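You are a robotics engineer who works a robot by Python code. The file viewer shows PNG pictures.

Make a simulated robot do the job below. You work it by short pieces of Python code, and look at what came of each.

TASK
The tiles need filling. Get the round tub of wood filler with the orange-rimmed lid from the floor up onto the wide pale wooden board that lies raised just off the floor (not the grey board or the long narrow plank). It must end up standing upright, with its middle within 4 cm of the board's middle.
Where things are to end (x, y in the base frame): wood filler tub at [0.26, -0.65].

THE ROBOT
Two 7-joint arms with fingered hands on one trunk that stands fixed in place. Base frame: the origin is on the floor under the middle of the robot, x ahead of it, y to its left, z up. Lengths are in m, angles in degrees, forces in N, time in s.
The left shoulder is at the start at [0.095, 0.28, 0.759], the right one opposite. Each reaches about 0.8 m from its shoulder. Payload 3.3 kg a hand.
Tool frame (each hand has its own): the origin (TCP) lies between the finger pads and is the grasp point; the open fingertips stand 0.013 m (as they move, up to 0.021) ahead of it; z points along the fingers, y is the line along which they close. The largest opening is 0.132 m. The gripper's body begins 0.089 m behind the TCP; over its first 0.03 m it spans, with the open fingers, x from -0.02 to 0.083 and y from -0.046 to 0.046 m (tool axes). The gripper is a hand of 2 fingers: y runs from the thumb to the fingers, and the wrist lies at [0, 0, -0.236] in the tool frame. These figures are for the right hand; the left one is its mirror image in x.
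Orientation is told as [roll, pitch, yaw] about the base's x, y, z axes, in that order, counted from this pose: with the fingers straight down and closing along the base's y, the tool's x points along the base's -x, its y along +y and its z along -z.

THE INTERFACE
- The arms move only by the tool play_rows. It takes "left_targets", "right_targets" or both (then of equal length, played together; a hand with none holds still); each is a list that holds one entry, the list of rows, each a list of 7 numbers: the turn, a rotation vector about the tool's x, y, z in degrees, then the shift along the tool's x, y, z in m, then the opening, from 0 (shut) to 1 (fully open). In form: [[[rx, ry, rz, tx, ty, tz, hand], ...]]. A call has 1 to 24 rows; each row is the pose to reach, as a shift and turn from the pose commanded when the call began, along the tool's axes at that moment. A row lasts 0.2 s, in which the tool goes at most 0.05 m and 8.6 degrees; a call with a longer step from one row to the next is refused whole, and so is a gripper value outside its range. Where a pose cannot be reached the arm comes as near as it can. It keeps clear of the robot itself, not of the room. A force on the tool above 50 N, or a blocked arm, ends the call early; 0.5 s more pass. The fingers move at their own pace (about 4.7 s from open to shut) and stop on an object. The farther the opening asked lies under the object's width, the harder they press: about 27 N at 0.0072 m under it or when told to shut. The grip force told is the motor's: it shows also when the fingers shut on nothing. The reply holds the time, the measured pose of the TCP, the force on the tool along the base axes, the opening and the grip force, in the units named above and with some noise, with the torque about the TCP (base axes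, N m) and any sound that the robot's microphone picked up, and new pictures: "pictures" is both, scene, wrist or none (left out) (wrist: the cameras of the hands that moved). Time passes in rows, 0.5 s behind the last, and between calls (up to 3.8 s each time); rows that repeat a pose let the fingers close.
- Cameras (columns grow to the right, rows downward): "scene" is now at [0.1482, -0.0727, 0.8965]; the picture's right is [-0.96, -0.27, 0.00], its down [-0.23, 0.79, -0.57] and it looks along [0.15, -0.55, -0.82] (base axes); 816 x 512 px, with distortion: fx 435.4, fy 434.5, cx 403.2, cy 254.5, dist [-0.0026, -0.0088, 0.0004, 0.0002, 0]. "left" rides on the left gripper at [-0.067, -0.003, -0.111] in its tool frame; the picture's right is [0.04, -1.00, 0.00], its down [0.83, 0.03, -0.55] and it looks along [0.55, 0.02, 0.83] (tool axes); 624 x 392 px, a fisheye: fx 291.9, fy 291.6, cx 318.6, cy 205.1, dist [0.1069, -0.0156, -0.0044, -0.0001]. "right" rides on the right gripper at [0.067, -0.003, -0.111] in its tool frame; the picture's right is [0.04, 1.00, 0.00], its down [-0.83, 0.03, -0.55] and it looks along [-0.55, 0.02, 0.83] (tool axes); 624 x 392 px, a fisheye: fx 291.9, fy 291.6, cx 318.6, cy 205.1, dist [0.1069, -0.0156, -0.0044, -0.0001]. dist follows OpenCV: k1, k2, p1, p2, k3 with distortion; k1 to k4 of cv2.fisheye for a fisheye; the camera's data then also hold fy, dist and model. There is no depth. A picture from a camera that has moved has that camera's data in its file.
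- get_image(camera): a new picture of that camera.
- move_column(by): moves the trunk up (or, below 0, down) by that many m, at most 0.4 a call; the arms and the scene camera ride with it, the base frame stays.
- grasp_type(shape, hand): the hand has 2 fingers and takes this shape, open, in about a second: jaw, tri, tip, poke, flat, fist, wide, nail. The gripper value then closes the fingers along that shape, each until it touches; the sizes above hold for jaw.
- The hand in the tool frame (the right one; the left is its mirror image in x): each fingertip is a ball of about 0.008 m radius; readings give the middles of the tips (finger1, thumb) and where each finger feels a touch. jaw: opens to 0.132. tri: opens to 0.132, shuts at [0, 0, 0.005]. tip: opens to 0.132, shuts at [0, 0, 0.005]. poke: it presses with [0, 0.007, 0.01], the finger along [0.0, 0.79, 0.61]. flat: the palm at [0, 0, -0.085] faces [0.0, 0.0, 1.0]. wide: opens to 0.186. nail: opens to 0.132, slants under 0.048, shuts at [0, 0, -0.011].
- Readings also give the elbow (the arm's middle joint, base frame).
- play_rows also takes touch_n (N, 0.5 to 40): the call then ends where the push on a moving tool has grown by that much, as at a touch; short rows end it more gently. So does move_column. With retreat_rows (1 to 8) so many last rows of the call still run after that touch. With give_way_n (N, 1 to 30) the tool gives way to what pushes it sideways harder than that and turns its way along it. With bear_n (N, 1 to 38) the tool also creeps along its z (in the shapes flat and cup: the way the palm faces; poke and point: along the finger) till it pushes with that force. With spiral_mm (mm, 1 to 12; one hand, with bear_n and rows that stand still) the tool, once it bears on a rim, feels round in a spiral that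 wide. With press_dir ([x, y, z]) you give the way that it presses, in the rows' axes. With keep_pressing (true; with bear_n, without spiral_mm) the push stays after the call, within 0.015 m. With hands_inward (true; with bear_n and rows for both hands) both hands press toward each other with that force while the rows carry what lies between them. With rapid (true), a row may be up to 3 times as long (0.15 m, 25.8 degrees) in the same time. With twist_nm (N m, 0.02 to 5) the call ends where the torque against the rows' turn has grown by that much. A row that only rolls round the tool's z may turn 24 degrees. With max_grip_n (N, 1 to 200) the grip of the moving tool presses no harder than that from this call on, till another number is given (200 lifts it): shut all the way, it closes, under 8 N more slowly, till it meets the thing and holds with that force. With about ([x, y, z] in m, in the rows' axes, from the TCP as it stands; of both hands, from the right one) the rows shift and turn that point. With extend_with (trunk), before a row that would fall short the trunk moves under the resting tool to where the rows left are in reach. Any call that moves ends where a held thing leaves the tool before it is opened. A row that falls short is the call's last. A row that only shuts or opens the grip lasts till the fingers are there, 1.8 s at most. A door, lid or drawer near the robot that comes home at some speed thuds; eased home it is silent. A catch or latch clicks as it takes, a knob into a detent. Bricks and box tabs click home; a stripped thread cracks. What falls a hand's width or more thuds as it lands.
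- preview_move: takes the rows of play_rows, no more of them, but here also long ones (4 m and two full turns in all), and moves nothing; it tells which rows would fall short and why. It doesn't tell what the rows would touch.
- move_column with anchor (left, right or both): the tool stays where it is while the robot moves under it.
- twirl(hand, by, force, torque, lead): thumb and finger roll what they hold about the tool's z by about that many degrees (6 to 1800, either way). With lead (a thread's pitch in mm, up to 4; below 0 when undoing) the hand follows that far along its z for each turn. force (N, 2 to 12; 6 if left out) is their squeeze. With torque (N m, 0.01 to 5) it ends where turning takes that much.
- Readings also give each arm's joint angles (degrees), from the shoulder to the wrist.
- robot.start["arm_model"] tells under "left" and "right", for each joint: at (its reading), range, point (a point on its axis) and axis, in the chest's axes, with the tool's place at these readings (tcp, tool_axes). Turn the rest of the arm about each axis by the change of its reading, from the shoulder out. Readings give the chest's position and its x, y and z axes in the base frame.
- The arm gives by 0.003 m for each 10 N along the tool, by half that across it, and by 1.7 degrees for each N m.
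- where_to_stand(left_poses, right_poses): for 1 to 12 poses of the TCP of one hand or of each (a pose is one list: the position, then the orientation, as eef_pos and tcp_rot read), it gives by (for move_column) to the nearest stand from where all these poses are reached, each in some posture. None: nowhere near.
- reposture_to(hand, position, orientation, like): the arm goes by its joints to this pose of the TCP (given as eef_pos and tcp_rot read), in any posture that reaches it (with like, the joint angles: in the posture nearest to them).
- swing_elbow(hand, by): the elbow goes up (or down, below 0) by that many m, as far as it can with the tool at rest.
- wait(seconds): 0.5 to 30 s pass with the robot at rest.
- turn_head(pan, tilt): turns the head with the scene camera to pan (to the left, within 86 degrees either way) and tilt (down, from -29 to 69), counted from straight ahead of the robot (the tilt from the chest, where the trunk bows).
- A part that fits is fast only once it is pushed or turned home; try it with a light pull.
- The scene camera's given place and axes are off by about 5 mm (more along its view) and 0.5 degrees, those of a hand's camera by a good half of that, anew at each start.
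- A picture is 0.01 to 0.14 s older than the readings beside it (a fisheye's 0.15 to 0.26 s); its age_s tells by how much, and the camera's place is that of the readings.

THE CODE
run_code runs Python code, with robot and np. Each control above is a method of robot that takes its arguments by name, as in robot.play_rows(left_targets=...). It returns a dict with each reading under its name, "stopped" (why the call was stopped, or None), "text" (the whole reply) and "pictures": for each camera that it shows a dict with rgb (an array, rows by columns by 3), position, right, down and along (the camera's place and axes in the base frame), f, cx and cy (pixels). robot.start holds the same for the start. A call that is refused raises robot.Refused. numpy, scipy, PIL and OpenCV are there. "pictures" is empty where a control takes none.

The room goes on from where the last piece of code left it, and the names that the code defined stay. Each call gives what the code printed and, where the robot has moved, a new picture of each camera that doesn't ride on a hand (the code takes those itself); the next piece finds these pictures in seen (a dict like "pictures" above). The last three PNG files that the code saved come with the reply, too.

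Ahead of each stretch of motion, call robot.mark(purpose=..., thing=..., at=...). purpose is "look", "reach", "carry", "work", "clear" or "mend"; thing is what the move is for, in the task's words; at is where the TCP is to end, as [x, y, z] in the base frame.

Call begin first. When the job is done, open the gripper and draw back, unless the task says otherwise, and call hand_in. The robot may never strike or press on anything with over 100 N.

Request:
begin()

```text
The code runs in /workdir/runs/start0.
time_s: 0.0
left_eef_pos: [0.2831, -0.0079, 0.3083]
left_tcp_rot: [0.1, 0.1, 0.0]
left_ft_force: [0.1, -0.5, -0.4]
left_moment: [-0.02, 0.0, 0.01]
left_opening: 0.1319
left_grasp_force: 0.0
left_shape: jaw
left_fingertips: [[-0.0001, 0.0739, 0.0048], [-0.0002, -0.0744, 0.0051]]
left_joint angles: [87.2, -14.8, -102.6, 89.3, -83.6, -23.4, -74.6]
left_elbow: [0.3422, 0.1796, 0.6419]
right_eef_pos: [0.2808, -0.2958, 0.3044]
right_tcp_rot: [0.1, 0.0, -0.1]
right_ft_force: [0.3, 0.0, -0.1]
right_moment: [-0.04, -0.01, 0.0]
right_opening: 0.1318
right_grasp_force: 0.0
right_shape: jaw
right_fingertips: [[0.0005, 0.0741, 0.0052], [-0.0008, -0.0734, 0.0051]]
right_joint angles: [72.1, 52.3, -84.8, 129.3, -83.9, -35.0, 73.9]
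right_elbow: [0.252, -0.4938, 0.6366]
trunk travel left (down, up): [-0.048, 0.713]
chest position: [0.0806, -0.0011, 0.7657]
chest axes: [[0.93, 0.0009, -0.3677], [-0.0002, 1.0, 0.0019], [0.3677, -0.0017, 0.93]]
head pan, tilt: [-74.1, 55.3]
at 0 s; pictures: scene
```

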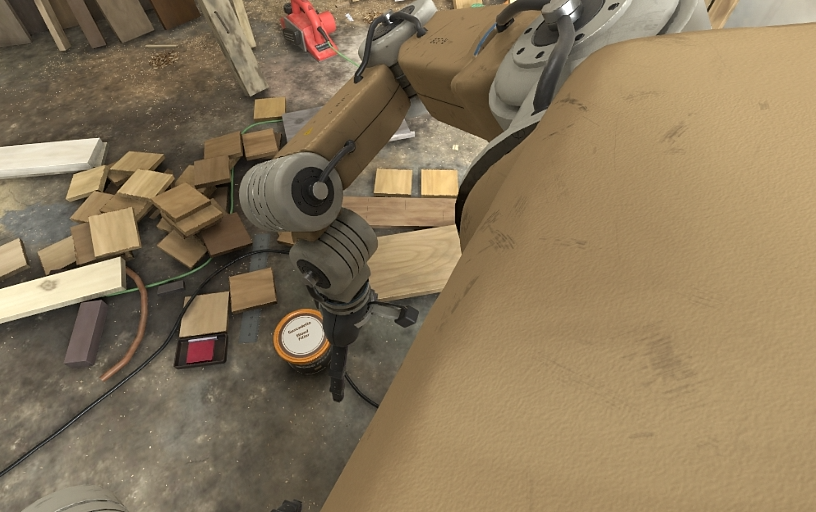

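```python
from PIL import Image
import json
print(robot.start.keys())
print(robot.start['arm_model'])
def save(p,name,scale=1,crop=None):
    im=Image.fromarray(np.asarray(p['rgb']).astype(np.uint8))
    if crop: im=im.crop(crop)
    if scale!=1: im=im.resize((int(im.width*scale),int(im.height*scale)),Image.LANCZOS)
    im.save(name)
S0=robot.get_image(camera='scene')
R0=robot.get_image(camera='right')
L0=robot.get_image(camera='left')
print(S0.keys())
for r in (S0,R0,L0):
    for k,p in r['pictures'].items():
        print(k,{a:b for a,b in p.items() if a!='rgb'})
save(S0['pictures']['scene'],'s0.png',3,(200,140,520,440))
save(R0['pictures']['right'],'r0.png',2)
save(L0['pictures']['left'],'l0.png',2)
```

```text
dict_keys(['stopped', 'text', 'time_s', 'left_eef_pos', 'left_tcp_rot', 'left_ft_force', 'left_moment', 'left_opening', 'left_grasp_force', 'left_shape', 'left_fingertips', 'left_joint angles', 'left_elbow', 'right_eef_pos', 'right_tcp_rot', 'right_ft_force', 'right_moment', 'right_opening', 'right_grasp_force', 'right_shape', 'right_fingertips', 'right_joint angles', 'right_elbow', 'trunk travel left (down, up)', 'chest position', 'chest axes', 'head pan, tilt', 'pictures', 'arm_model'])
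{'left': {'at': [87.19, -14.78, -102.61, 89.32, -83.61, -23.42, -74.6], 'range': [[-66.0, 170.0], [-23.0, 147.0], [-147.0, 147.0], [2.0, 144.0], [-84.0, 84.0], [-115.0, 115.0], [-172.0, 172.0]], 'point': [[0.0163, 0.2156, -0.0004], [0.0163, 0.2817, -0.0006], [0.1007, 0.2593, -0.0043], [0.2902, 0.1804, -0.0187], [0.2686, -0.014, -0.0606], [0.2675, -0.0067, -0.131], [0.288, -0.0069, -0.1821]], 'axis': [[-0.0007, -1.0, 0.0018], [0.0442, 0.0017, 0.999], [-0.9658, 0.2559, 0.0423], [0.0126, 0.2093, -0.9778], [-0.9688, 0.2446, 0.0399], [0.2474, 0.9642, 0.0958], [-0.3713, 0.003, 0.9285]], 'slides': [False, False, False, False, False, False, False], 'tcp': [0.3553, -0.0074, -0.3504], 'tool_axes': [[-0.9285, -0.0003, -0.3713], [0.0009, 1.0, -0.0029], [0.3713, -0.003, -0.9285]]}, 'right': {'at': [72.11, 52.32, -84.76, 129.28, -83.95, -34.96, 73.91], 'range': [[-66.0, 170.0], [-23.0, 147.0], [-147.0, 147.0], [2.0, 144.0], [-84.0, 84.0], [-115.0, 115.0], [-172.0, 172.0]], 'point': [[0.016, -0.2127, 0.0003], [0.0159, -0.2788, 0.0004], [0.0668, -0.348, -0.0156], [0.2074, -0.4923, -0.0574], [0.2806, -0.3062, -0.0645], [0.266, -0.2952, -0.1329], [0.2865, -0.2953, -0.1839]], 'axis': [[-0.0007, -1.0, 0.0018], [-0.3026, -0.0015, -0.9531], [0.582, -0.7922, -0.1836], [0.2325, -0.0542, 0.9711], [0.9439, -0.2284, -0.2387], [0.2579, 0.9609, 0.1005], [0.3717, -0.0026, -0.9283]], 'slides': [False, False, False, False, False, False, False], 'tcp': [0.3539, -0.2958, -0.3523], 'tool_axes': [[-0.9284, -0.0004, -0.3717], [0.0006, 1.0, -0.0026], [0.3717, -0.0026, -0.9283]]}}
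dict_keys(['stopped', 'text', 'taken', 'pictures'])
scene {'position': array([ 0.1482, -0.0727,  0.8965]), 'right': array([-0.9619, -0.2734,  0.0041]), 'down': array([-0.2275,  0.792 , -0.5666]), 'along': array([ 0.1517, -0.5459, -0.824 ]), 'f': 435.4, 'cx': 403.2, 'cy': 254.5, 'fy': 434.5, 'dist': array([-0.0026, -0.0088,  0.0004,  0.0002,  0.    ]), 'model': 'radial', 'age_s': 0.041}
right {'position': array([ 0.214 , -0.2988,  0.4152]), 'right': array([-0.0423,  0.9991,  0.0016]), 'down': array([0.8323, 0.0343, 0.5532]), 'along': array([ 0.5527,  0.0247, -0.833 ]), 'f': 291.9, 'cx': 318.6, 'cy': 205.1, 'fy': 291.6, 'dist': array([ 1.069e-01, -1.560e-02, -4.400e-03, -1.000e-04]), 'model': 'fisheye', 'age_s': 0.167}
left {'position': array([ 0.3503, -0.0124,  0.4155]), 'right': array([-0.0395, -0.9992, -0.0014]), 'down': array([-0.832 ,  0.0322,  0.5539]), 'along': array([-0.5534,  0.0231, -0.8326]), 'f': 291.9, 'cx': 318.6, 'cy': 205.1, 'fy': 291.6, 'dist': array([ 1.069e-01, -1.560e-02, -4.400e-03, -1.000e-04]), 'model': 'fisheye', 'age_s': 0.208}
at 0 s; pictures: s0.png, r0.png, l0.png
```

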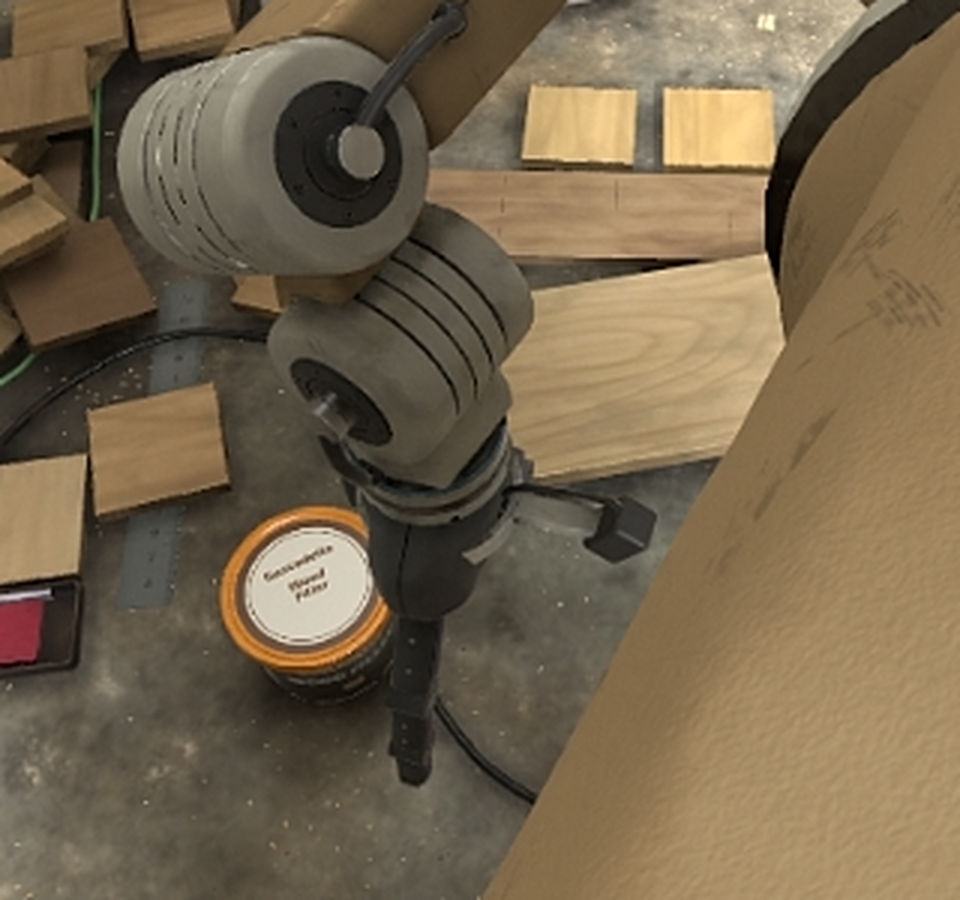

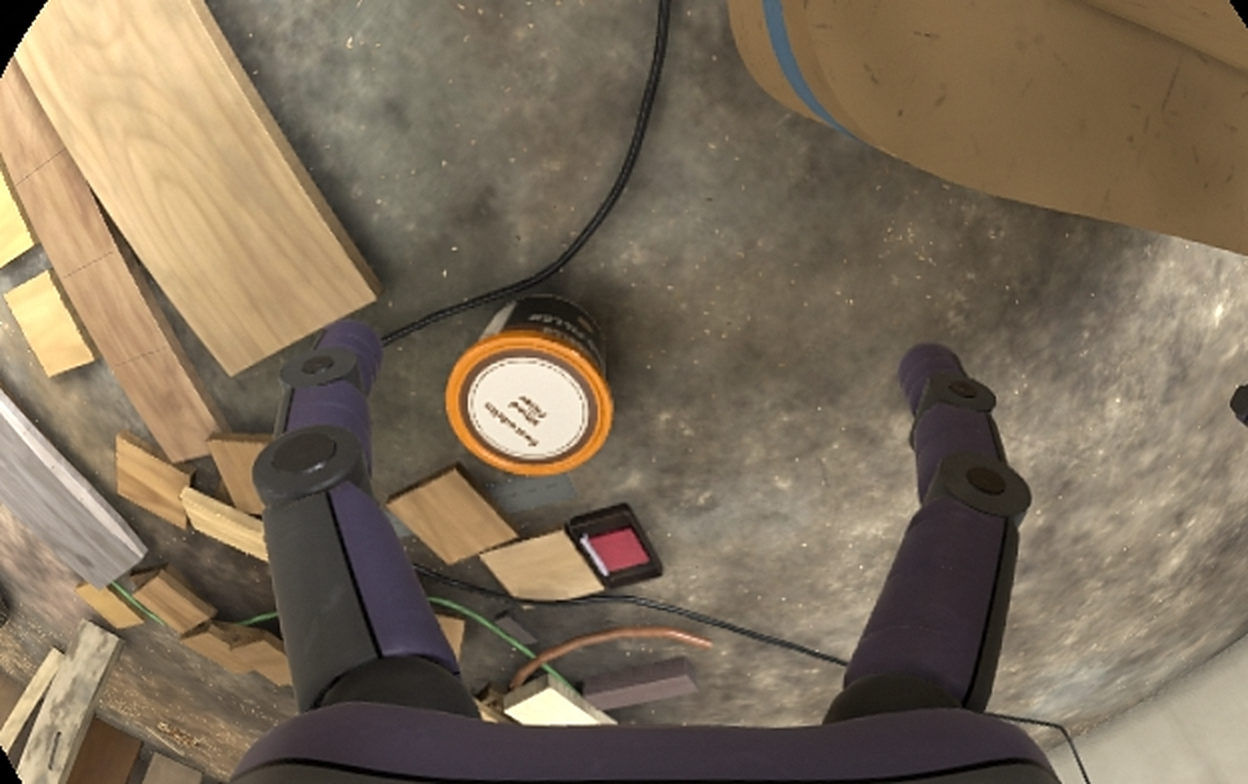

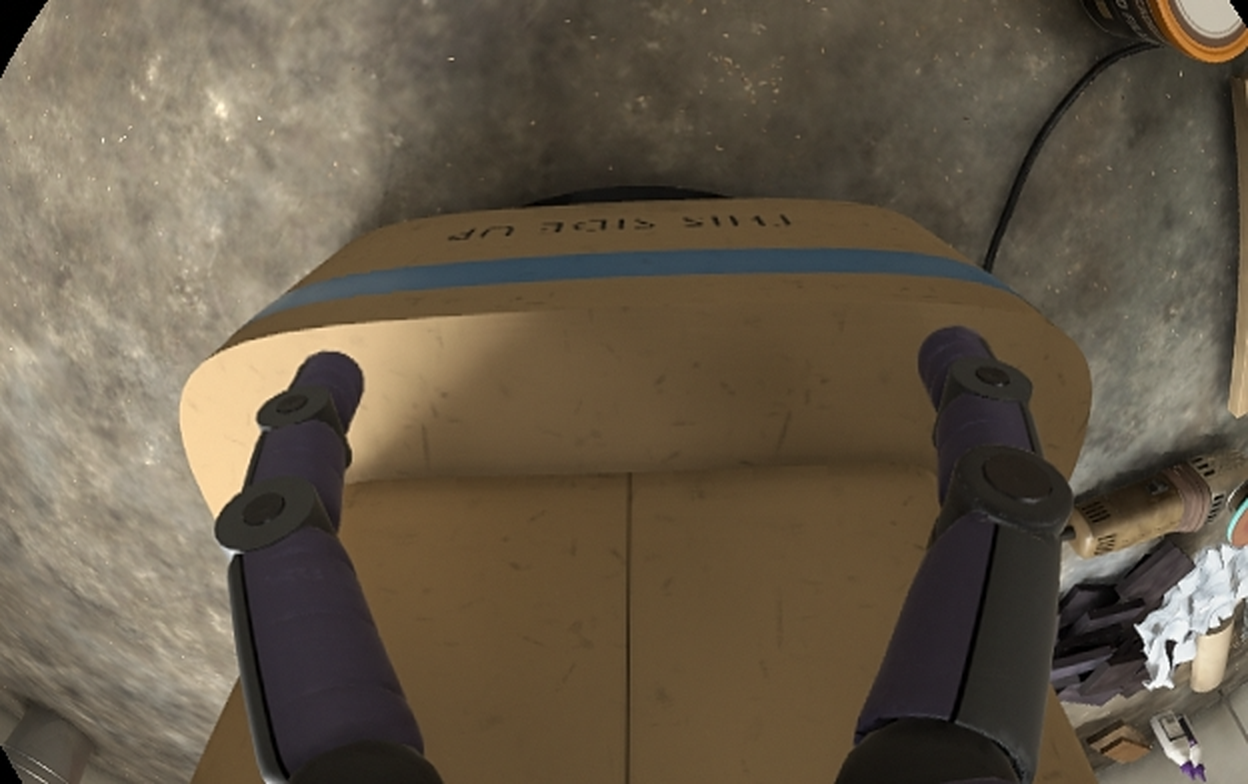

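```python
import cv2
from scipy.optimize import least_squares
from scipy.spatial.transform import Rotation as Rot
def K(p): return np.array([[p['f'],0,p['cx']],[0,p['fy'],p['cy']],[0,0,1.]])
def Rc(p): return np.array([p['right'],p['down'],p['along']]).T
def rays(p,uv):
    uv=np.array(uv,float).reshape(-1,1,2)
    if p['model']=='fisheye': n=cv2.fisheye.undistortPoints(uv,K(p),np.array(p['dist'],float))
    else: n=cv2.undistortPoints(uv,K(p),np.array(p['dist'],float))
    n=n.reshape(-1,2); d=np.c_[n,np.ones(len(n))]@Rc(p).T
    return d/np.linalg.norm(d,axis=1,keepdims=True)
def onz(p,uv,z):
    d=rays(p,uv); o=np.array(p['position']); return o+d*((z-o[2])/d[:,2])[:,None]
def proj(p,X):
    X=(np.array(X,float).reshape(-1,3)-p['position'])@Rc(p)
    if p['model']=='fisheye':
        r=np.hypot(X[:,0],X[:,1]); th=np.arctan2(r,X[:,2]); k=p['dist']
        td=th*(1+k[0]*th**2+k[1]*th**4+k[2]*th**6+k[3]*th**8)
        return np.c_[p['cx']+p['f']*td*X[:,0]/r,p['cy']+p['fy']*td*X[:,1]/r]
    return cv2.projectPoints(X.reshape(-1,1,3),np.zeros(3),np.zeros(3),K(p),np.array(p['dist'],float))[0].reshape(-1,2)
def tri(obs):
    A=np.zeros((3,3));b=np.zeros(3)
    for p,uv in obs:
        d=rays(p,uv)[0];M=np.eye(3)-np.outer(d,d);A+=M;b+=M@p['position']
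    X=np.linalg.solve(A,b)
    return X,[np.round(proj(p,X)[0]-np.array(uv),1) for p,uv in obs]
s=S0['pictures']['scene'];r=R0['pictures']['right'];l=L0['pictures']['left']
save(s,'a.png',10,(260,295,350,390))
save(r,'b.png',8,(210,135,325,250))
save(l,'c.png',8,(520,0,624,70))
print(tri([(s,(302.5,334.7)),(r,(264,203.5))]))
```

```text
(array([ 0.4391945 , -0.36660324,  0.0788368 ]), [array([0.1, 1.1]), array([-1.3,  0.9])])
at 0 s; pictures: a.png, b.png, c.png
```

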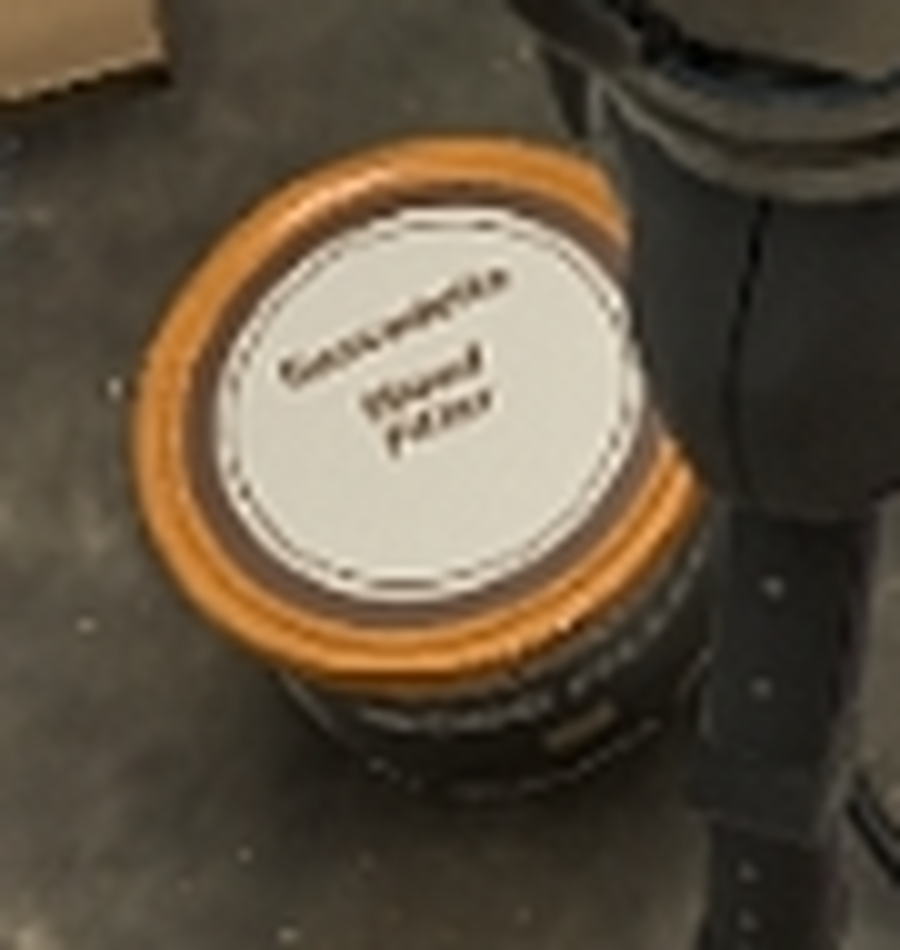

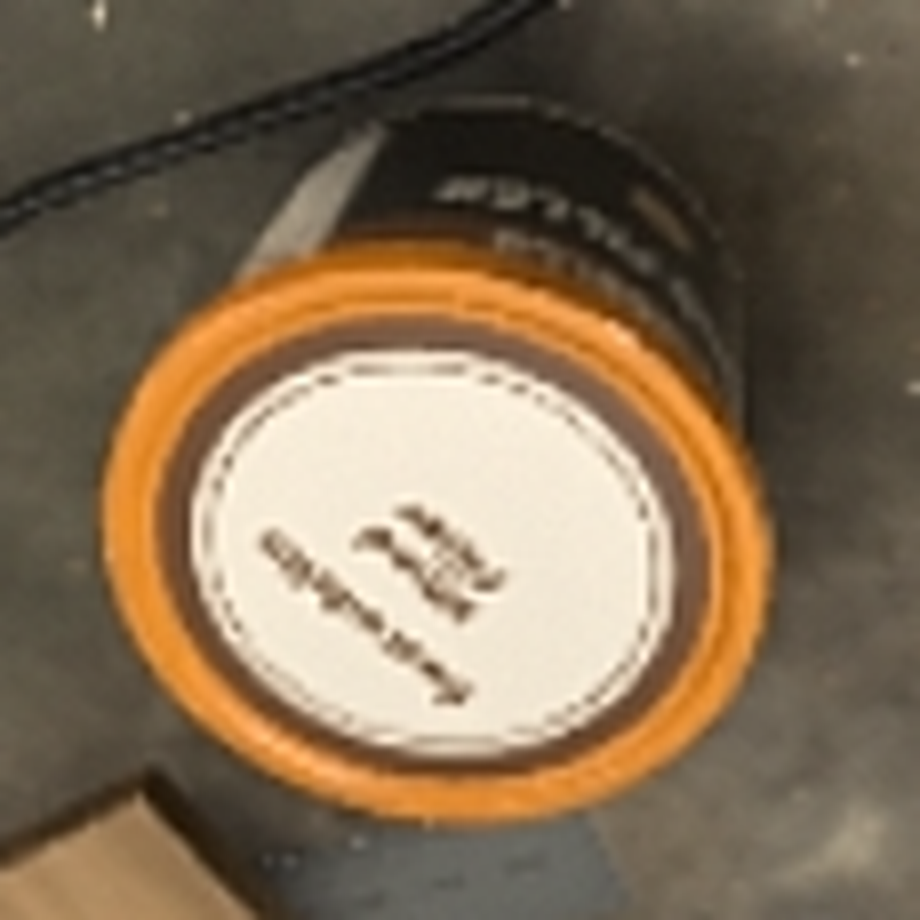

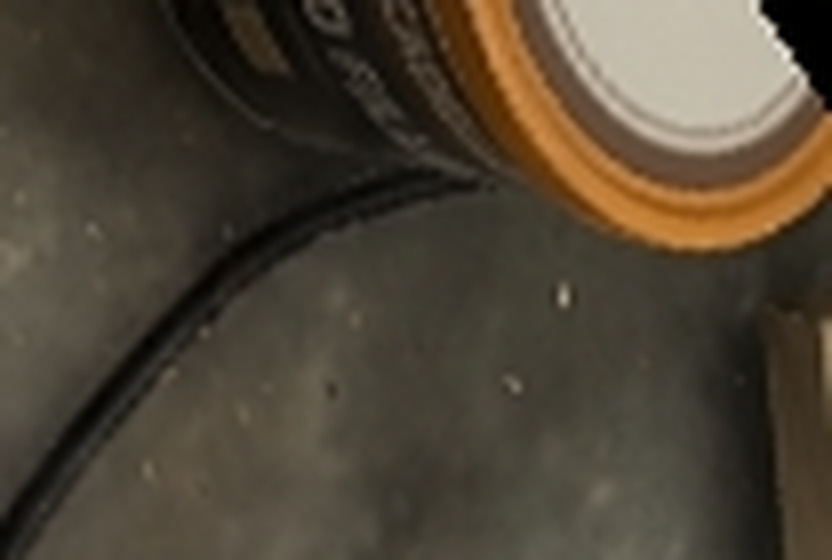

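```python
def edge(p,box,kind):
    x0,y0,x1,y1=box
    im=np.asarray(p['rgb']).astype(np.uint8)[y0:y1,x0:x1]
    im=cv2.resize(im,None,fx=8,fy=8,interpolation=cv2.INTER_CUBIC).astype(int)
    if kind=='white':
        m=(im[...,2]>0.66*np.percentile(im[...,2],97))&(im[...,0]-im[...,2]<50)
    else:
        m=(im[...,0]-im[...,2]>85)&(im[...,0]>140)&(im[...,0]-im[...,1]>35)
    cs,_=cv2.findContours(m.astype(np.uint8),cv2.RETR_EXTERNAL,cv2.CHAIN_APPROX_NONE)
    c=max(cs,key=cv2.contourArea).reshape(-1,2)
    return (c+0.5)/8-0.5+[x0,y0]
ws=edge(s,(260,295,350,390),'white'); ws=ws[ws[:,0]<321][::10]
wr=edge(r,(210,135,325,250),'white')[::10]
wl=(np.array([[545,15],[565,65],[600,112],[650,145],[700,155],[750,147],[790,122]])+.5)/8-.5+[520,0]
def circ(P):
    A=np.c_[2*P[:,0],2*P[:,1],np.ones(len(P))];b=(P[:,:2]**2).sum(1)
    x=np.linalg.lstsq(A,b,rcond=None)[0];R=np.sqrt(x[2]+x[0]**2+x[1]**2)
    return np.round([x[0],x[1],R,np.std(np.hypot(P[:,0]-x[0],P[:,1]-x[1]))],4)
orr=edge(r,(210,135,325,250),'or')[::10]
for z in (0.07,0.08,0.09,0.1,0.11,0.12):
    print(z,circ(onz(s,ws,z)),circ(onz(r,wr,z)),circ(onz(l,wl,z)),circ(onz(r,orr,z)))
br=(np.array([[420,105],[500,97],[570,110],[640,148],[700,210],[735,275]])+.5)/8-.5+[210,135]
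print('bottom r',circ(onz(r,br,0.0)))
bs=(np.array([[320,720],[375,765],[430,788],[480,795],[540,790],[600,765],[655,725]])+.5)/10-.5+[260,295]
print('bottom s',circ(onz(s,bs,0.0)))
bl=(np.array([[165,10],[190,60],[230,105],[280,135],[340,150]])+.5)/8-.5+[520,0]
print('bottom l',circ(onz(l,bl,0.0)))
def ortho(p,z,xr=(-0.1,0.7),yr=(-1.0,-0.2),res=0.001):
    xs=np.arange(xr[1],xr[0],-res);ys=np.arange(yr[1],yr[0],-res)
    X,Y=np.meshgrid(xs,ys,indexing='ij')
    uv=proj(p,np.c_[X.ravel(),Y.ravel(),np.full(X.size,z)]).astype(np.float32)
    im=cv2.remap(np.asarray(p['rgb']).astype(np.uint8),uv[:,0].reshape(X.shape),uv[:,1].reshape(X.shape),cv2.INTER_CUBIC)
    im=np.ascontiguousarray(im)
    for x in np.arange(np.ceil(xr[0]*10)/10,xr[1],0.1):
        i=int(round((xr[1]-x)/res));cv2.line(im,(0,i),(im.shape[1],i),(0,255,255),1);cv2.putText(im,'x%.1f'%x,(2,i-2),0,0.4,(255,255,0))
    for y in np.arange(np.ceil(yr[0]*10)/10,yr[1],0.1):
        j=int(round((yr[1]-y)/res));cv2.line(im,(j,0),(j,im.shape[0]),(0,255,255),1);cv2.putText(im,'y%.1f'%y,(j+2,12),0,0.4,(255,255,0))
    cv2.circle(im,(int((yr[1]+0.65)/res),int((xr[1]-0.26)/res)),5,(255,0,0),1)
    return im
Image.fromarray(np.hstack([ortho(s,0.03),ortho(r,0.03)])).save('o.png')
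```

```text
0.07 [ 4.439e-01 -3.725e-01  4.300e-02  2.000e-04] [ 4.458e-01 -3.674e-01  4.330e-02  3.000e-04] [ 0.448  -0.3903  0.0451  0.0005] [ 0.4455 -0.3676  0.0607  0.0007]
0.08 [ 4.403e-01 -3.689e-01  4.250e-02  2.000e-04] [ 4.391e-01 -3.654e-01  4.200e-02  3.000e-04] [ 4.451e-01 -3.794e-01  4.370e-02  4.000e-04] [ 0.4388 -0.3656  0.0589  0.0007]
0.09 [ 4.367e-01 -3.653e-01  4.200e-02  2.000e-04] [ 4.324e-01 -3.634e-01  4.080e-02  2.000e-04] [ 4.423e-01 -3.684e-01  4.240e-02  4.000e-04] [ 0.4321 -0.3636  0.0572  0.0007]
0.1 [ 4.331e-01 -3.617e-01  4.150e-02  2.000e-04] [ 4.257e-01 -3.614e-01  3.950e-02  2.000e-04] [ 4.395e-01 -3.575e-01  4.110e-02  4.000e-04] [ 0.4254 -0.3616  0.0554  0.0007]
0.11 [ 4.296e-01 -3.580e-01  4.100e-02  2.000e-04] [ 4.190e-01 -3.595e-01  3.830e-02  2.000e-04] [ 4.367e-01 -3.466e-01  3.980e-02  4.000e-04] [ 0.4187 -0.3596  0.0536  0.0006]
0.12 [ 4.260e-01 -3.544e-01  4.040e-02  2.000e-04] [ 4.122e-01 -3.575e-01  3.700e-02  2.000e-04] [ 4.338e-01 -3.356e-01  3.850e-02  4.000e-04] [ 0.412  -0.3577  0.0519  0.0006]
bottom r [ 4.346e-01 -3.644e-01  4.920e-02  3.000e-04]
bottom s [ 4.356e-01 -3.637e-01  4.790e-02  3.000e-04]
bottom l [ 4.397e-01 -3.674e-01  4.590e-02  2.000e-04]
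at 0 s; pictures: o.png
```

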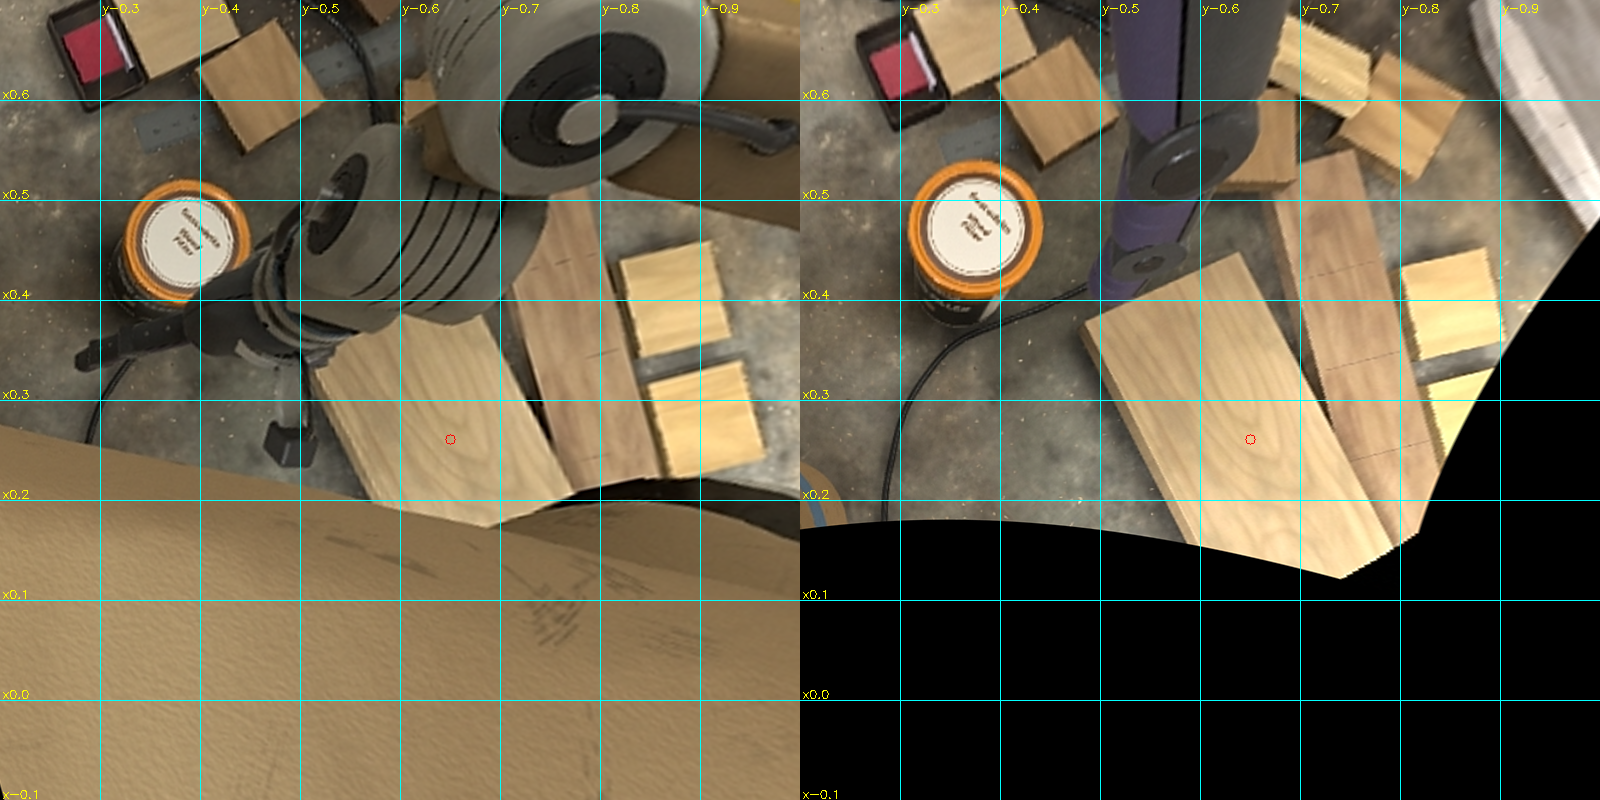

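```python
np.set_printoptions(suppress=True,precision=4)
R00=np.diag([-1.,1,-1])
def Rtool(rpy): return Rot.from_euler('xyz',rpy,degrees=True).as_matrix()@R00
for zg in (0.075,0.06,0.045):
  for yaw in (0,-30,30):
    w=robot.where_to_stand(right_poses=[[0.436,-0.365,zg,0,0,yaw],[0.436,-0.365,0.17,0,0,yaw],[0.26,-0.65,zg+0.015,0,0,yaw],[0.26,-0.65,0.17,0,0,yaw]])
    print(zg,yaw,w['text'])
# board edges at several heights
for z in (0.0,0.01,0.02,0.03,0.04):
    a=onz(s,[(200+545/3,140+289/3),(200+760/3,140+254/3)],z); b=onz(r,[(231/2,374/2),(90/2,183/2)],z)
    a2=onz(s,[(200+540/3,140+473/3),(200+722/3,140+447/3)],z); b2=onz(r,[(376/2,297/2),(190/2,10/2)],z)
    n=np.array([0.45,-0.893])
    print(z,a[:,:2]@n,b[:,:2]@n,a2[:,:2]@n,b2[:,:2]@n,np.array([0.26,-0.65])@n,b[0],b2[0])
# finger joints, in plane tool x = +0.01
for uv in [(319,366),(305,452),(962,390),(987,481),(400,690),(900,700)]:
    d=rays(r,(uv[0]/2,uv[1]/2))[0];o=r['position'];X=o+d*((0.2808-0.011-o[0])/d[0]);print(uv,R00@(X-np.array([0.2808,-0.2958,0.3044])))
for uv in [(382,345),(372,400),(372,480),(420,570),(458,660),(898,370),(912,440),(920,500),(880,590),(846,680)]:
    d=rays(r,(uv[0]/2,uv[1]/2))[0];o=r['position'];X=o+d*((0.2808-0.004-o[0])/d[0]);print('inner',uv,R00@(X-np.array([0.2808,-0.2958,0.3044])))
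save(r,'b.png',5,(0,0,220,220))
```

```text
0.075 0 by: None
0.075 -30 by: None
0.075 30 by: None
0.06 0 by: None
0.06 -30 by: None
0.06 30 by: None
0.045 0 by: None
0.045 -30 by: None
0.045 30 by: None
0.0 [0.8024 0.8053] [0.8006 0.8053] [0.6258 0.6221] [0.6206 0.6262] 0.69745 [ 0.4649 -0.6623  0.    ] [ 0.3901 -0.4984  0.    ]
0.01 [0.7949 0.7978] [0.7901 0.7946] [0.6203 0.6166] [0.6144 0.6199] 0.69745 [ 0.4588 -0.6535  0.01  ] [ 0.3858 -0.4936  0.01  ]
0.02 [0.7874 0.7903] [0.7795 0.784 ] [0.6148 0.6112] [0.6082 0.6135] 0.69745 [ 0.4528 -0.6448  0.02  ] [ 0.3816 -0.4888  0.02  ]
0.03 [0.7799 0.7828] [0.769  0.7733] [0.6093 0.6057] [0.602  0.6072] 0.69745 [ 0.4467 -0.636   0.03  ] [ 0.3773 -0.484   0.03  ]
0.04 [0.7724 0.7753] [0.7585 0.7627] [0.6038 0.6002] [0.5958 0.6009] 0.69745 [ 0.4407 -0.6273  0.04  ] [ 0.3731 -0.4792  0.04  ]
(319, 366) [ 0.011  -0.0648 -0.0145]
(305, 452) [ 0.011  -0.0541 -0.0422]
(962, 390) [ 0.011   0.067  -0.0149]
(987, 481) [ 0.011   0.0572 -0.0442]
(400, 690) [ 0.011  -0.0253 -0.081 ]
(900, 700) [ 0.011   0.0277 -0.0814]
inner (382, 345) [ 0.004  -0.0609  0.0081]
inner (372, 400) [ 0.004  -0.054  -0.0158]
inner (372, 480) [ 0.004  -0.0446 -0.04  ]
inner (420, 570) [ 0.004  -0.0307 -0.0585]
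inner (458, 660) [ 0.004  -0.0221 -0.0724]
inner (898, 370) [0.004  0.0622 0.0051]
inner (912, 440) [ 0.004   0.0539 -0.0234]
inner (920, 500) [ 0.004   0.0483 -0.041 ]
inner (880, 590) [ 0.004   0.0343 -0.0602]
inner (846, 680) [ 0.004   0.0253 -0.0744]
at 0 s; pictures: scene, b.png
```

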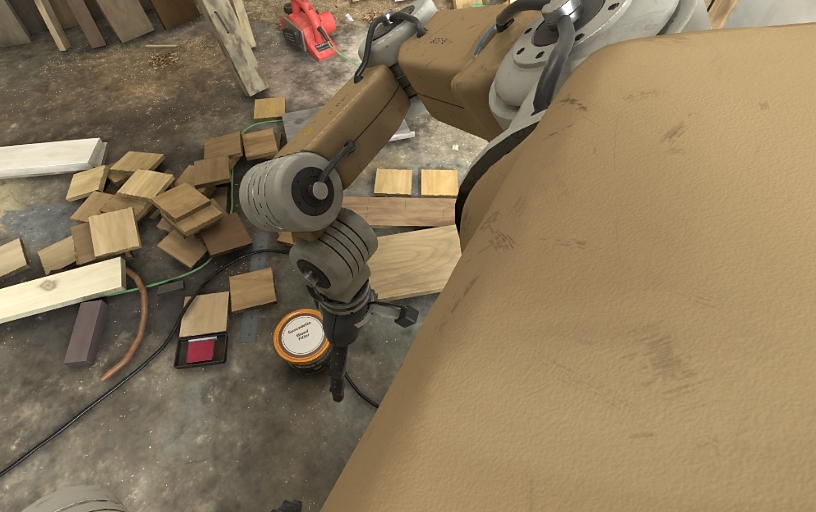

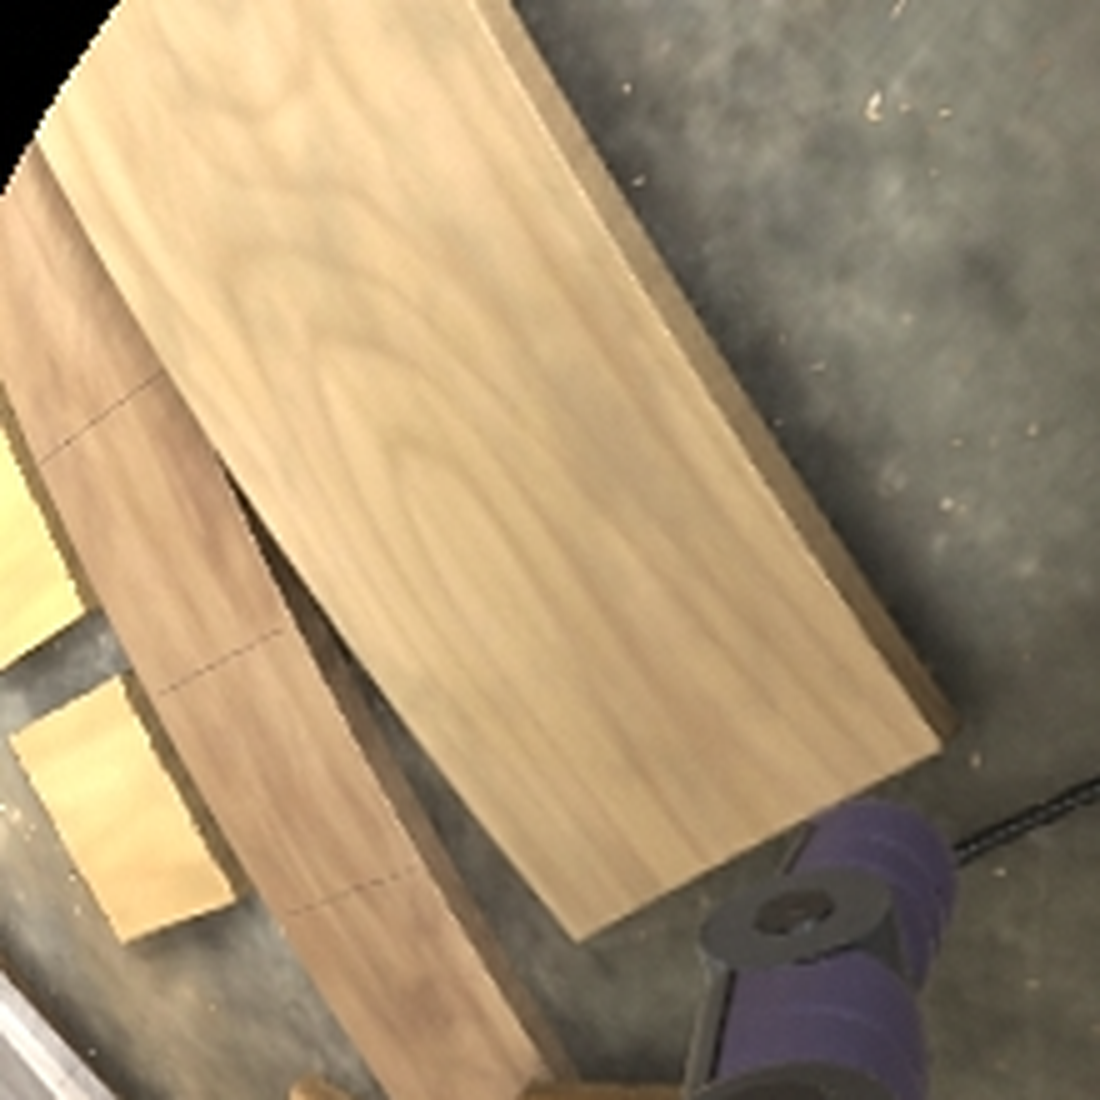

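```python
def tilted(yaw,tilt): return [0,-tilt,yaw]
print(Rtool(tilted(0,20)))
for tilt in (0,10,15,20,30,45,60):
    out=[]
    for pos,yaws in (([0.436,-0.365,0.082],(0,-15,-35)),([0.26,-0.65,0.098],(-35,-50,-66))):
        for yaw in yaws:
            w=robot.where_to_stand(right_poses=[pos+tilted(yaw,tilt)])
            out.append(w['by'])
    print(tilt,out)
print(w)
im=np.array(Image.fromarray(np.asarray(r['rgb']).astype(np.uint8)).resize((624*3,392*3),Image.LANCZOS))
for X in ([0,0.074,0.005],[0,-0.074,0.005]):
    uv=proj(r,np.array([0.2808,-0.2958,0.3044])+R00@np.array(X))[0];cv2.circle(im,tuple(int(v) for v in (uv+.5)*3),4,(255,255,0),-1)
Image.fromarray(im[400:,300:1650]).save('b.png')
```

```text
[[-0.9397  0.      0.342 ]
 [ 0.      1.      0.    ]
 [-0.342   0.     -0.9397]]
0 [None, None, None, None, None, None]
10 [None, None, None, None, None, None]
15 [None, None, None, None, None, None]
20 [0.0, 0.0, 0.0, None, None, None]
30 [0.0, 0.0, 0.0, None, None, None]
45 [None, None, None, None, None, None]
60 [None, None, None, None, None, None]
{'stopped': None, 'text': 'by: None', 'by': None, 'pictures': {}}
at 0 s; pictures: scene, b.png
```

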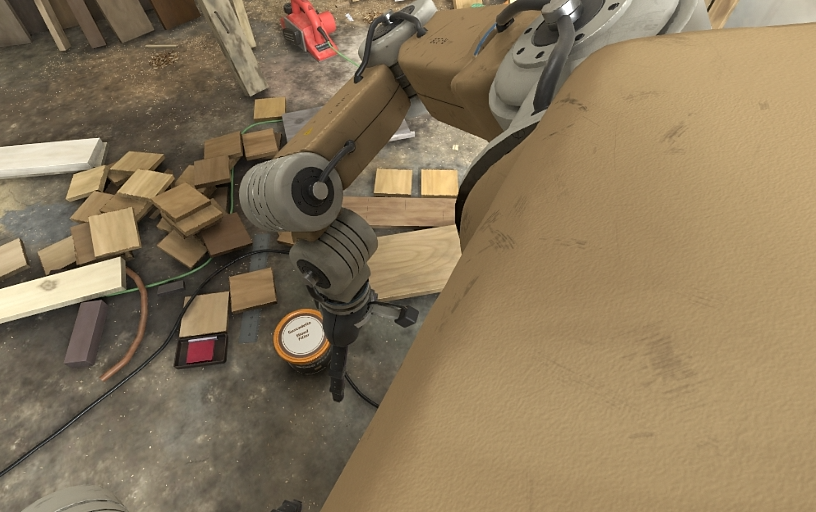

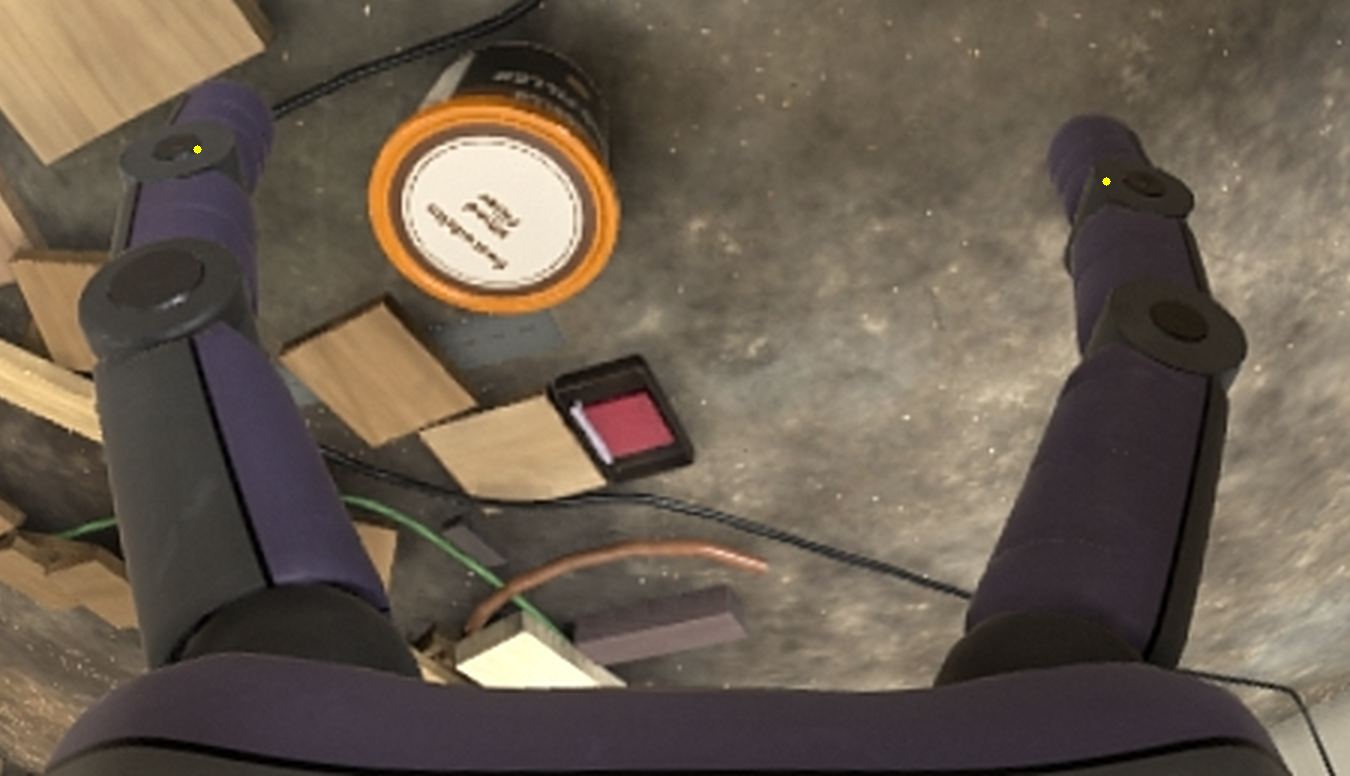

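```python
from scipy.spatial.transform import Slerp
cur_p=np.array(robot.start['right_eef_pos']);cur_R=Rtool(robot.start['right_tcp_rot'])
def row(p,R,g,p0=None,R0_=None):
    p0=cur_p if p0 is None else p0;R0_=cur_R if R0_ is None else R0_
    return [float(v) for v in np.r_[Rot.from_matrix(R0_.T@R).as_rotvec(degrees=True),R0_.T@(np.array(p)-p0),g]]
for tilt,y1,y2 in ((25,-14,-66),(30,-14,-66),(15,-14,-66)):
    P=[([0.41,-0.358,0.14],y1),([0.436,-0.365,0.08],y1),([0.436,-0.365,0.15],y1),([0.26,-0.65,0.15],y2),([0.26,-0.65,0.098],y2)]
    w=robot.preview_move(right_targets=[[row(p,Rtool(tilted(y,tilt)),1) for p,y in P]])
    print(tilt,w['text'])
M=robot.start['arm_model']['right']
def fk(q,cp,cA):
    R=np.eye(3);t=np.zeros(3);pts=[]
    for i in range(7):
        a=np.array(M['axis'][i]);a=a/np.linalg.norm(a);p=np.array(M['point'][i])
        pts.append(R@p+t)
        Ri=Rot.from_rotvec(a*np.radians(q[i]-M['at'][i])).as_matrix()
        t=t+R@(p-Ri@p);R=R@Ri
    C=np.array(cA).T
    return C@(R@np.array(M['tcp'])+t)+cp, C@R@np.array(M['tool_axes']).T,np.array(pts)@C.T+cp
cp=np.array(robot.start['chest position']);cA=robot.start['chest axes']
print(fk(M['at'],cp,cA))
lo,hi=np.array(M['range']).T
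def ik(p,R,cp,cA,q0):
    def f(q):
        a,b,_=fk(q,cp,cA);return np.r_[(a-p)*1000,Rot.from_matrix(b.T@R).as_rotvec(degrees=True)*3,(q-q0)*0.003]
    o=least_squares(f,np.clip(q0,lo+.1,hi-.1),bounds=(lo,hi));return o.x,np.linalg.norm(o.fun[:3]),np.linalg.norm(o.fun[3:6])/3
for dz in (0,-0.045):
  for tilt in (0,10,20,30,45):
    for p,y in (([0.436,-0.365,0.08],-14),([0.26,-0.65,0.098],-66)):
        q,e,er=ik(np.array(p),Rtool(tilted(y,tilt)),cp+[0,0,dz],cA,np.array(M['at']))
        print(dz,tilt,y,np.round(q),round(e,1),round(er,1))
```

```text
25 every row is in reach
right fingertips at the last pose, as now bent (base frame): [[0.329, -0.623, 0.096], [0.194, -0.683, 0.096]]
30 every row is in reach
right fingertips at the last pose, as now bent (base frame): [[0.329, -0.623, 0.096], [0.194, -0.684, 0.096]]
15 every row is in reach
right fingertips at the last pose, as now bent (base frame): [[0.329, -0.622, 0.095], [0.194, -0.682, 0.095]]
(array([ 0.2802, -0.296 ,  0.3074]), array([[-1.0001, -0.0006,  0.0043],
       [-0.0006,  1.    , -0.0007],
       [-0.0043, -0.0007, -1.    ]]), array([[ 0.0956, -0.2138,  0.7597],
       [ 0.0956, -0.2799,  0.7597],
       [ 0.1371, -0.349 ,  0.726 ],
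       [ 0.2525, -0.4931,  0.6351],
       [ 0.3179, -0.3069,  0.602 ],
       [ 0.2792, -0.2958,  0.5437],
       [ 0.2795, -0.2958,  0.4888]]))
0 0 -14 [ 53.   8.  12.  12.  -0. -44. -90.] 1.4 0.4
0 0 -66 [  46.   43. -124.   12.   -0.   32.   90.] 13.7 3.9
0 10 -14 [  63.   24. -107.   37.  -25.   -7.   33.] 0.0 0.0
0 10 -66 [  44.   42. -113.   14.   -6.   23.   80.] 0.0 0.0
0 20 -14 [  61.   29. -110.   50.  -11.  -20.   34.] 0.0 0.0
0 20 -66 [ 39.  52. -89.  39.  -9.  -6.  62.] 0.0 0.0
0 30 -14 [  59.   28. -122.   52.    4.  -29.   39.] 0.0 0.0
0 30 -66 [ 39.  50. -99.  45.  -1. -21.  69.] 0.0 0.0
0 45 -14 [  55.   17. -147.   39.   16.  -43.   59.] 0.0 0.0
0 45 -66 [  41.   40. -118.   37.    2.  -39.   86.] 0.0 0.0
-0.045 0 -14 [  72.   26. -105.   40.  -42.   -1.   33.] 0.0 0.0
-0.045 0 -66 [  52.   52. -106.   24.  -21.   31.   65.] 0.0 0.0
-0.045 10 -14 [  67.   35. -100.   59.  -32.  -18.   33.] 0.0 0.0
-0.045 10 -66 [ 44.  62. -85.  49. -22.   2.  59.] 0.0 0.0
-0.045 20 -14 [  65.   39. -106.   68.  -16.  -29.   33.] 0.0 0.0
-0.045 20 -66 [ 43.  65. -91.  61. -12. -14.  65.] 0.0 0.0
-0.045 30 -14 [  65.   37. -120.   71.    2.  -38.   35.] 0.0 0.0
-0.045 30 -66 [  44.   62. -100.   65.   -3.  -30.   68.] 0.0 0.0
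-0.045 45 -14 [  65.   26. -147.   64.   22.  -53.   48.] 0.0 0.0
-0.045 45 -66 [  50.   52. -122.   62.    3.  -49.   83.] 0.0 0.0
at 0 s; pictures: scene
```

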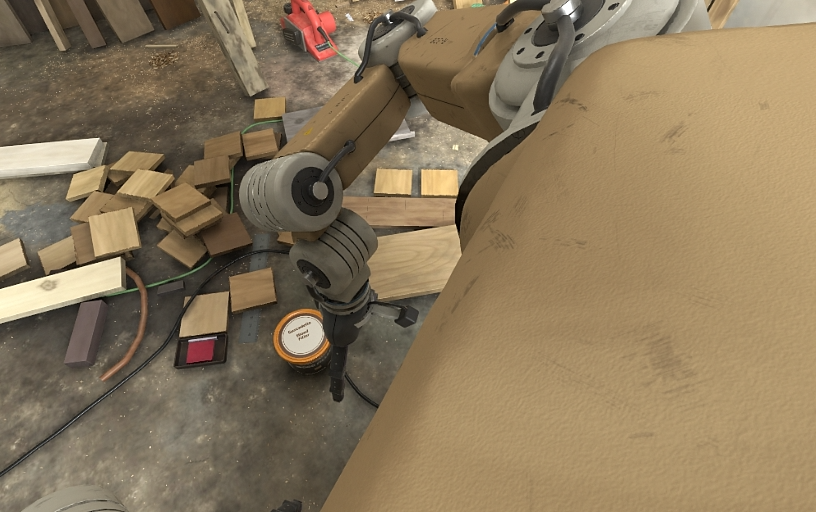

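```python
TILT=22;Y1=-30;Y2=-56
Rg=Rtool(tilted(Y1,TILT));Rp=Rtool(tilted(Y2,TILT))
lid=np.array([0.436,-0.365,0.087])
pre=lid-0.055*Rg[:,2]
w=robot.preview_move(right_targets=[[row(pre,Rg,1),row(lid+0.012*Rg[:,2],Rg,1),row(lid+[0,0,0.07],Rg,1),row([0.26,-0.65,0.15],Rp,1),row([0.262,-0.653,0.088],Rp,1)]])
print(w['text'])
def ease(n): 
    t=np.arange(1,n+1)/n;return 0.5-0.5*np.cos(np.pi*t)
def line(p,R,g,n):
    sl=Slerp([0,1],Rot.from_matrix([cur_R,R]))
    return [row(cur_p+(np.array(p)-cur_p)*u,sl(min(u,1)).as_matrix(),g) for u in ease(n)]
if 'every row is in reach' in w['text']:
    robot.mark(purpose='reach',thing='wood filler tub',at=[float(v) for v in lid+0.006*Rg[:,2]])
    A=robot.play_rows(right_targets=[line(pre,Rg,1,10)])
    print(A['text']);cur_p=pre.copy();cur_R=Rg.copy()
    r1=robot.get_image(camera='right')['pictures']['right']
    save(r1,'r1.png',2)
```

```text
every row is in reach
right fingertips at the last pose, as now bent (base frame): [[0.325, -0.614, 0.086], [0.202, -0.697, 0.086]]
time_s: 3.2
left_eef_pos: [0.2829, -0.0078, 0.3083]
left_tcp_rot: [0.2, 0.1, 0.0]
left_ft_force: [0.5, -0.2, -1.3]
left_moment: [-0.02, 0.01, 0.01]
left_opening: 0.1319
left_grasp_force: 0.1
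left_shape: jaw
left_fingertips: [[-0.0001, 0.0739, 0.0048], [-0.0002, -0.0744, 0.0051]]
left_joint angles: [87.2, -14.8, -102.6, 89.3, -83.7, -23.3, -74.5]
left_elbow: [0.3422, 0.1796, 0.6419]
right_eef_pos: [0.4181, -0.356, 0.1405]
right_tcp_rot: [-0.1, -21.7, -29.6]
right_ft_force: [0.2, 0.4, -0.2]
right_moment: [0.0, -0.01, -0.01]
right_opening: 0.1318
right_grasp_force: 0.1
right_shape: jaw
right_fingertips: [[0.0005, 0.0741, 0.0052], [-0.0008, -0.0734, 0.0051]]
right_joint angles: [56.2, 40.7, -89.6, 78.0, -22.9, -46.3, 41.5]
right_elbow: [0.232, -0.4461, 0.5634]
right joints allow a turn about the tool's z of: [260.0, -260.0]
trunk travel left (down, up): [-0.048, 0.713]
chest position: [0.0807, -0.0011, 0.7655]
chest axes: [[0.9298, 0.0007, -0.368], [0.0, 1.0, 0.0018], [0.368, -0.0017, 0.9298]]
head pan, tilt: [-74.1, 55.3]
at 3 s; pictures: scene, r1.png
```

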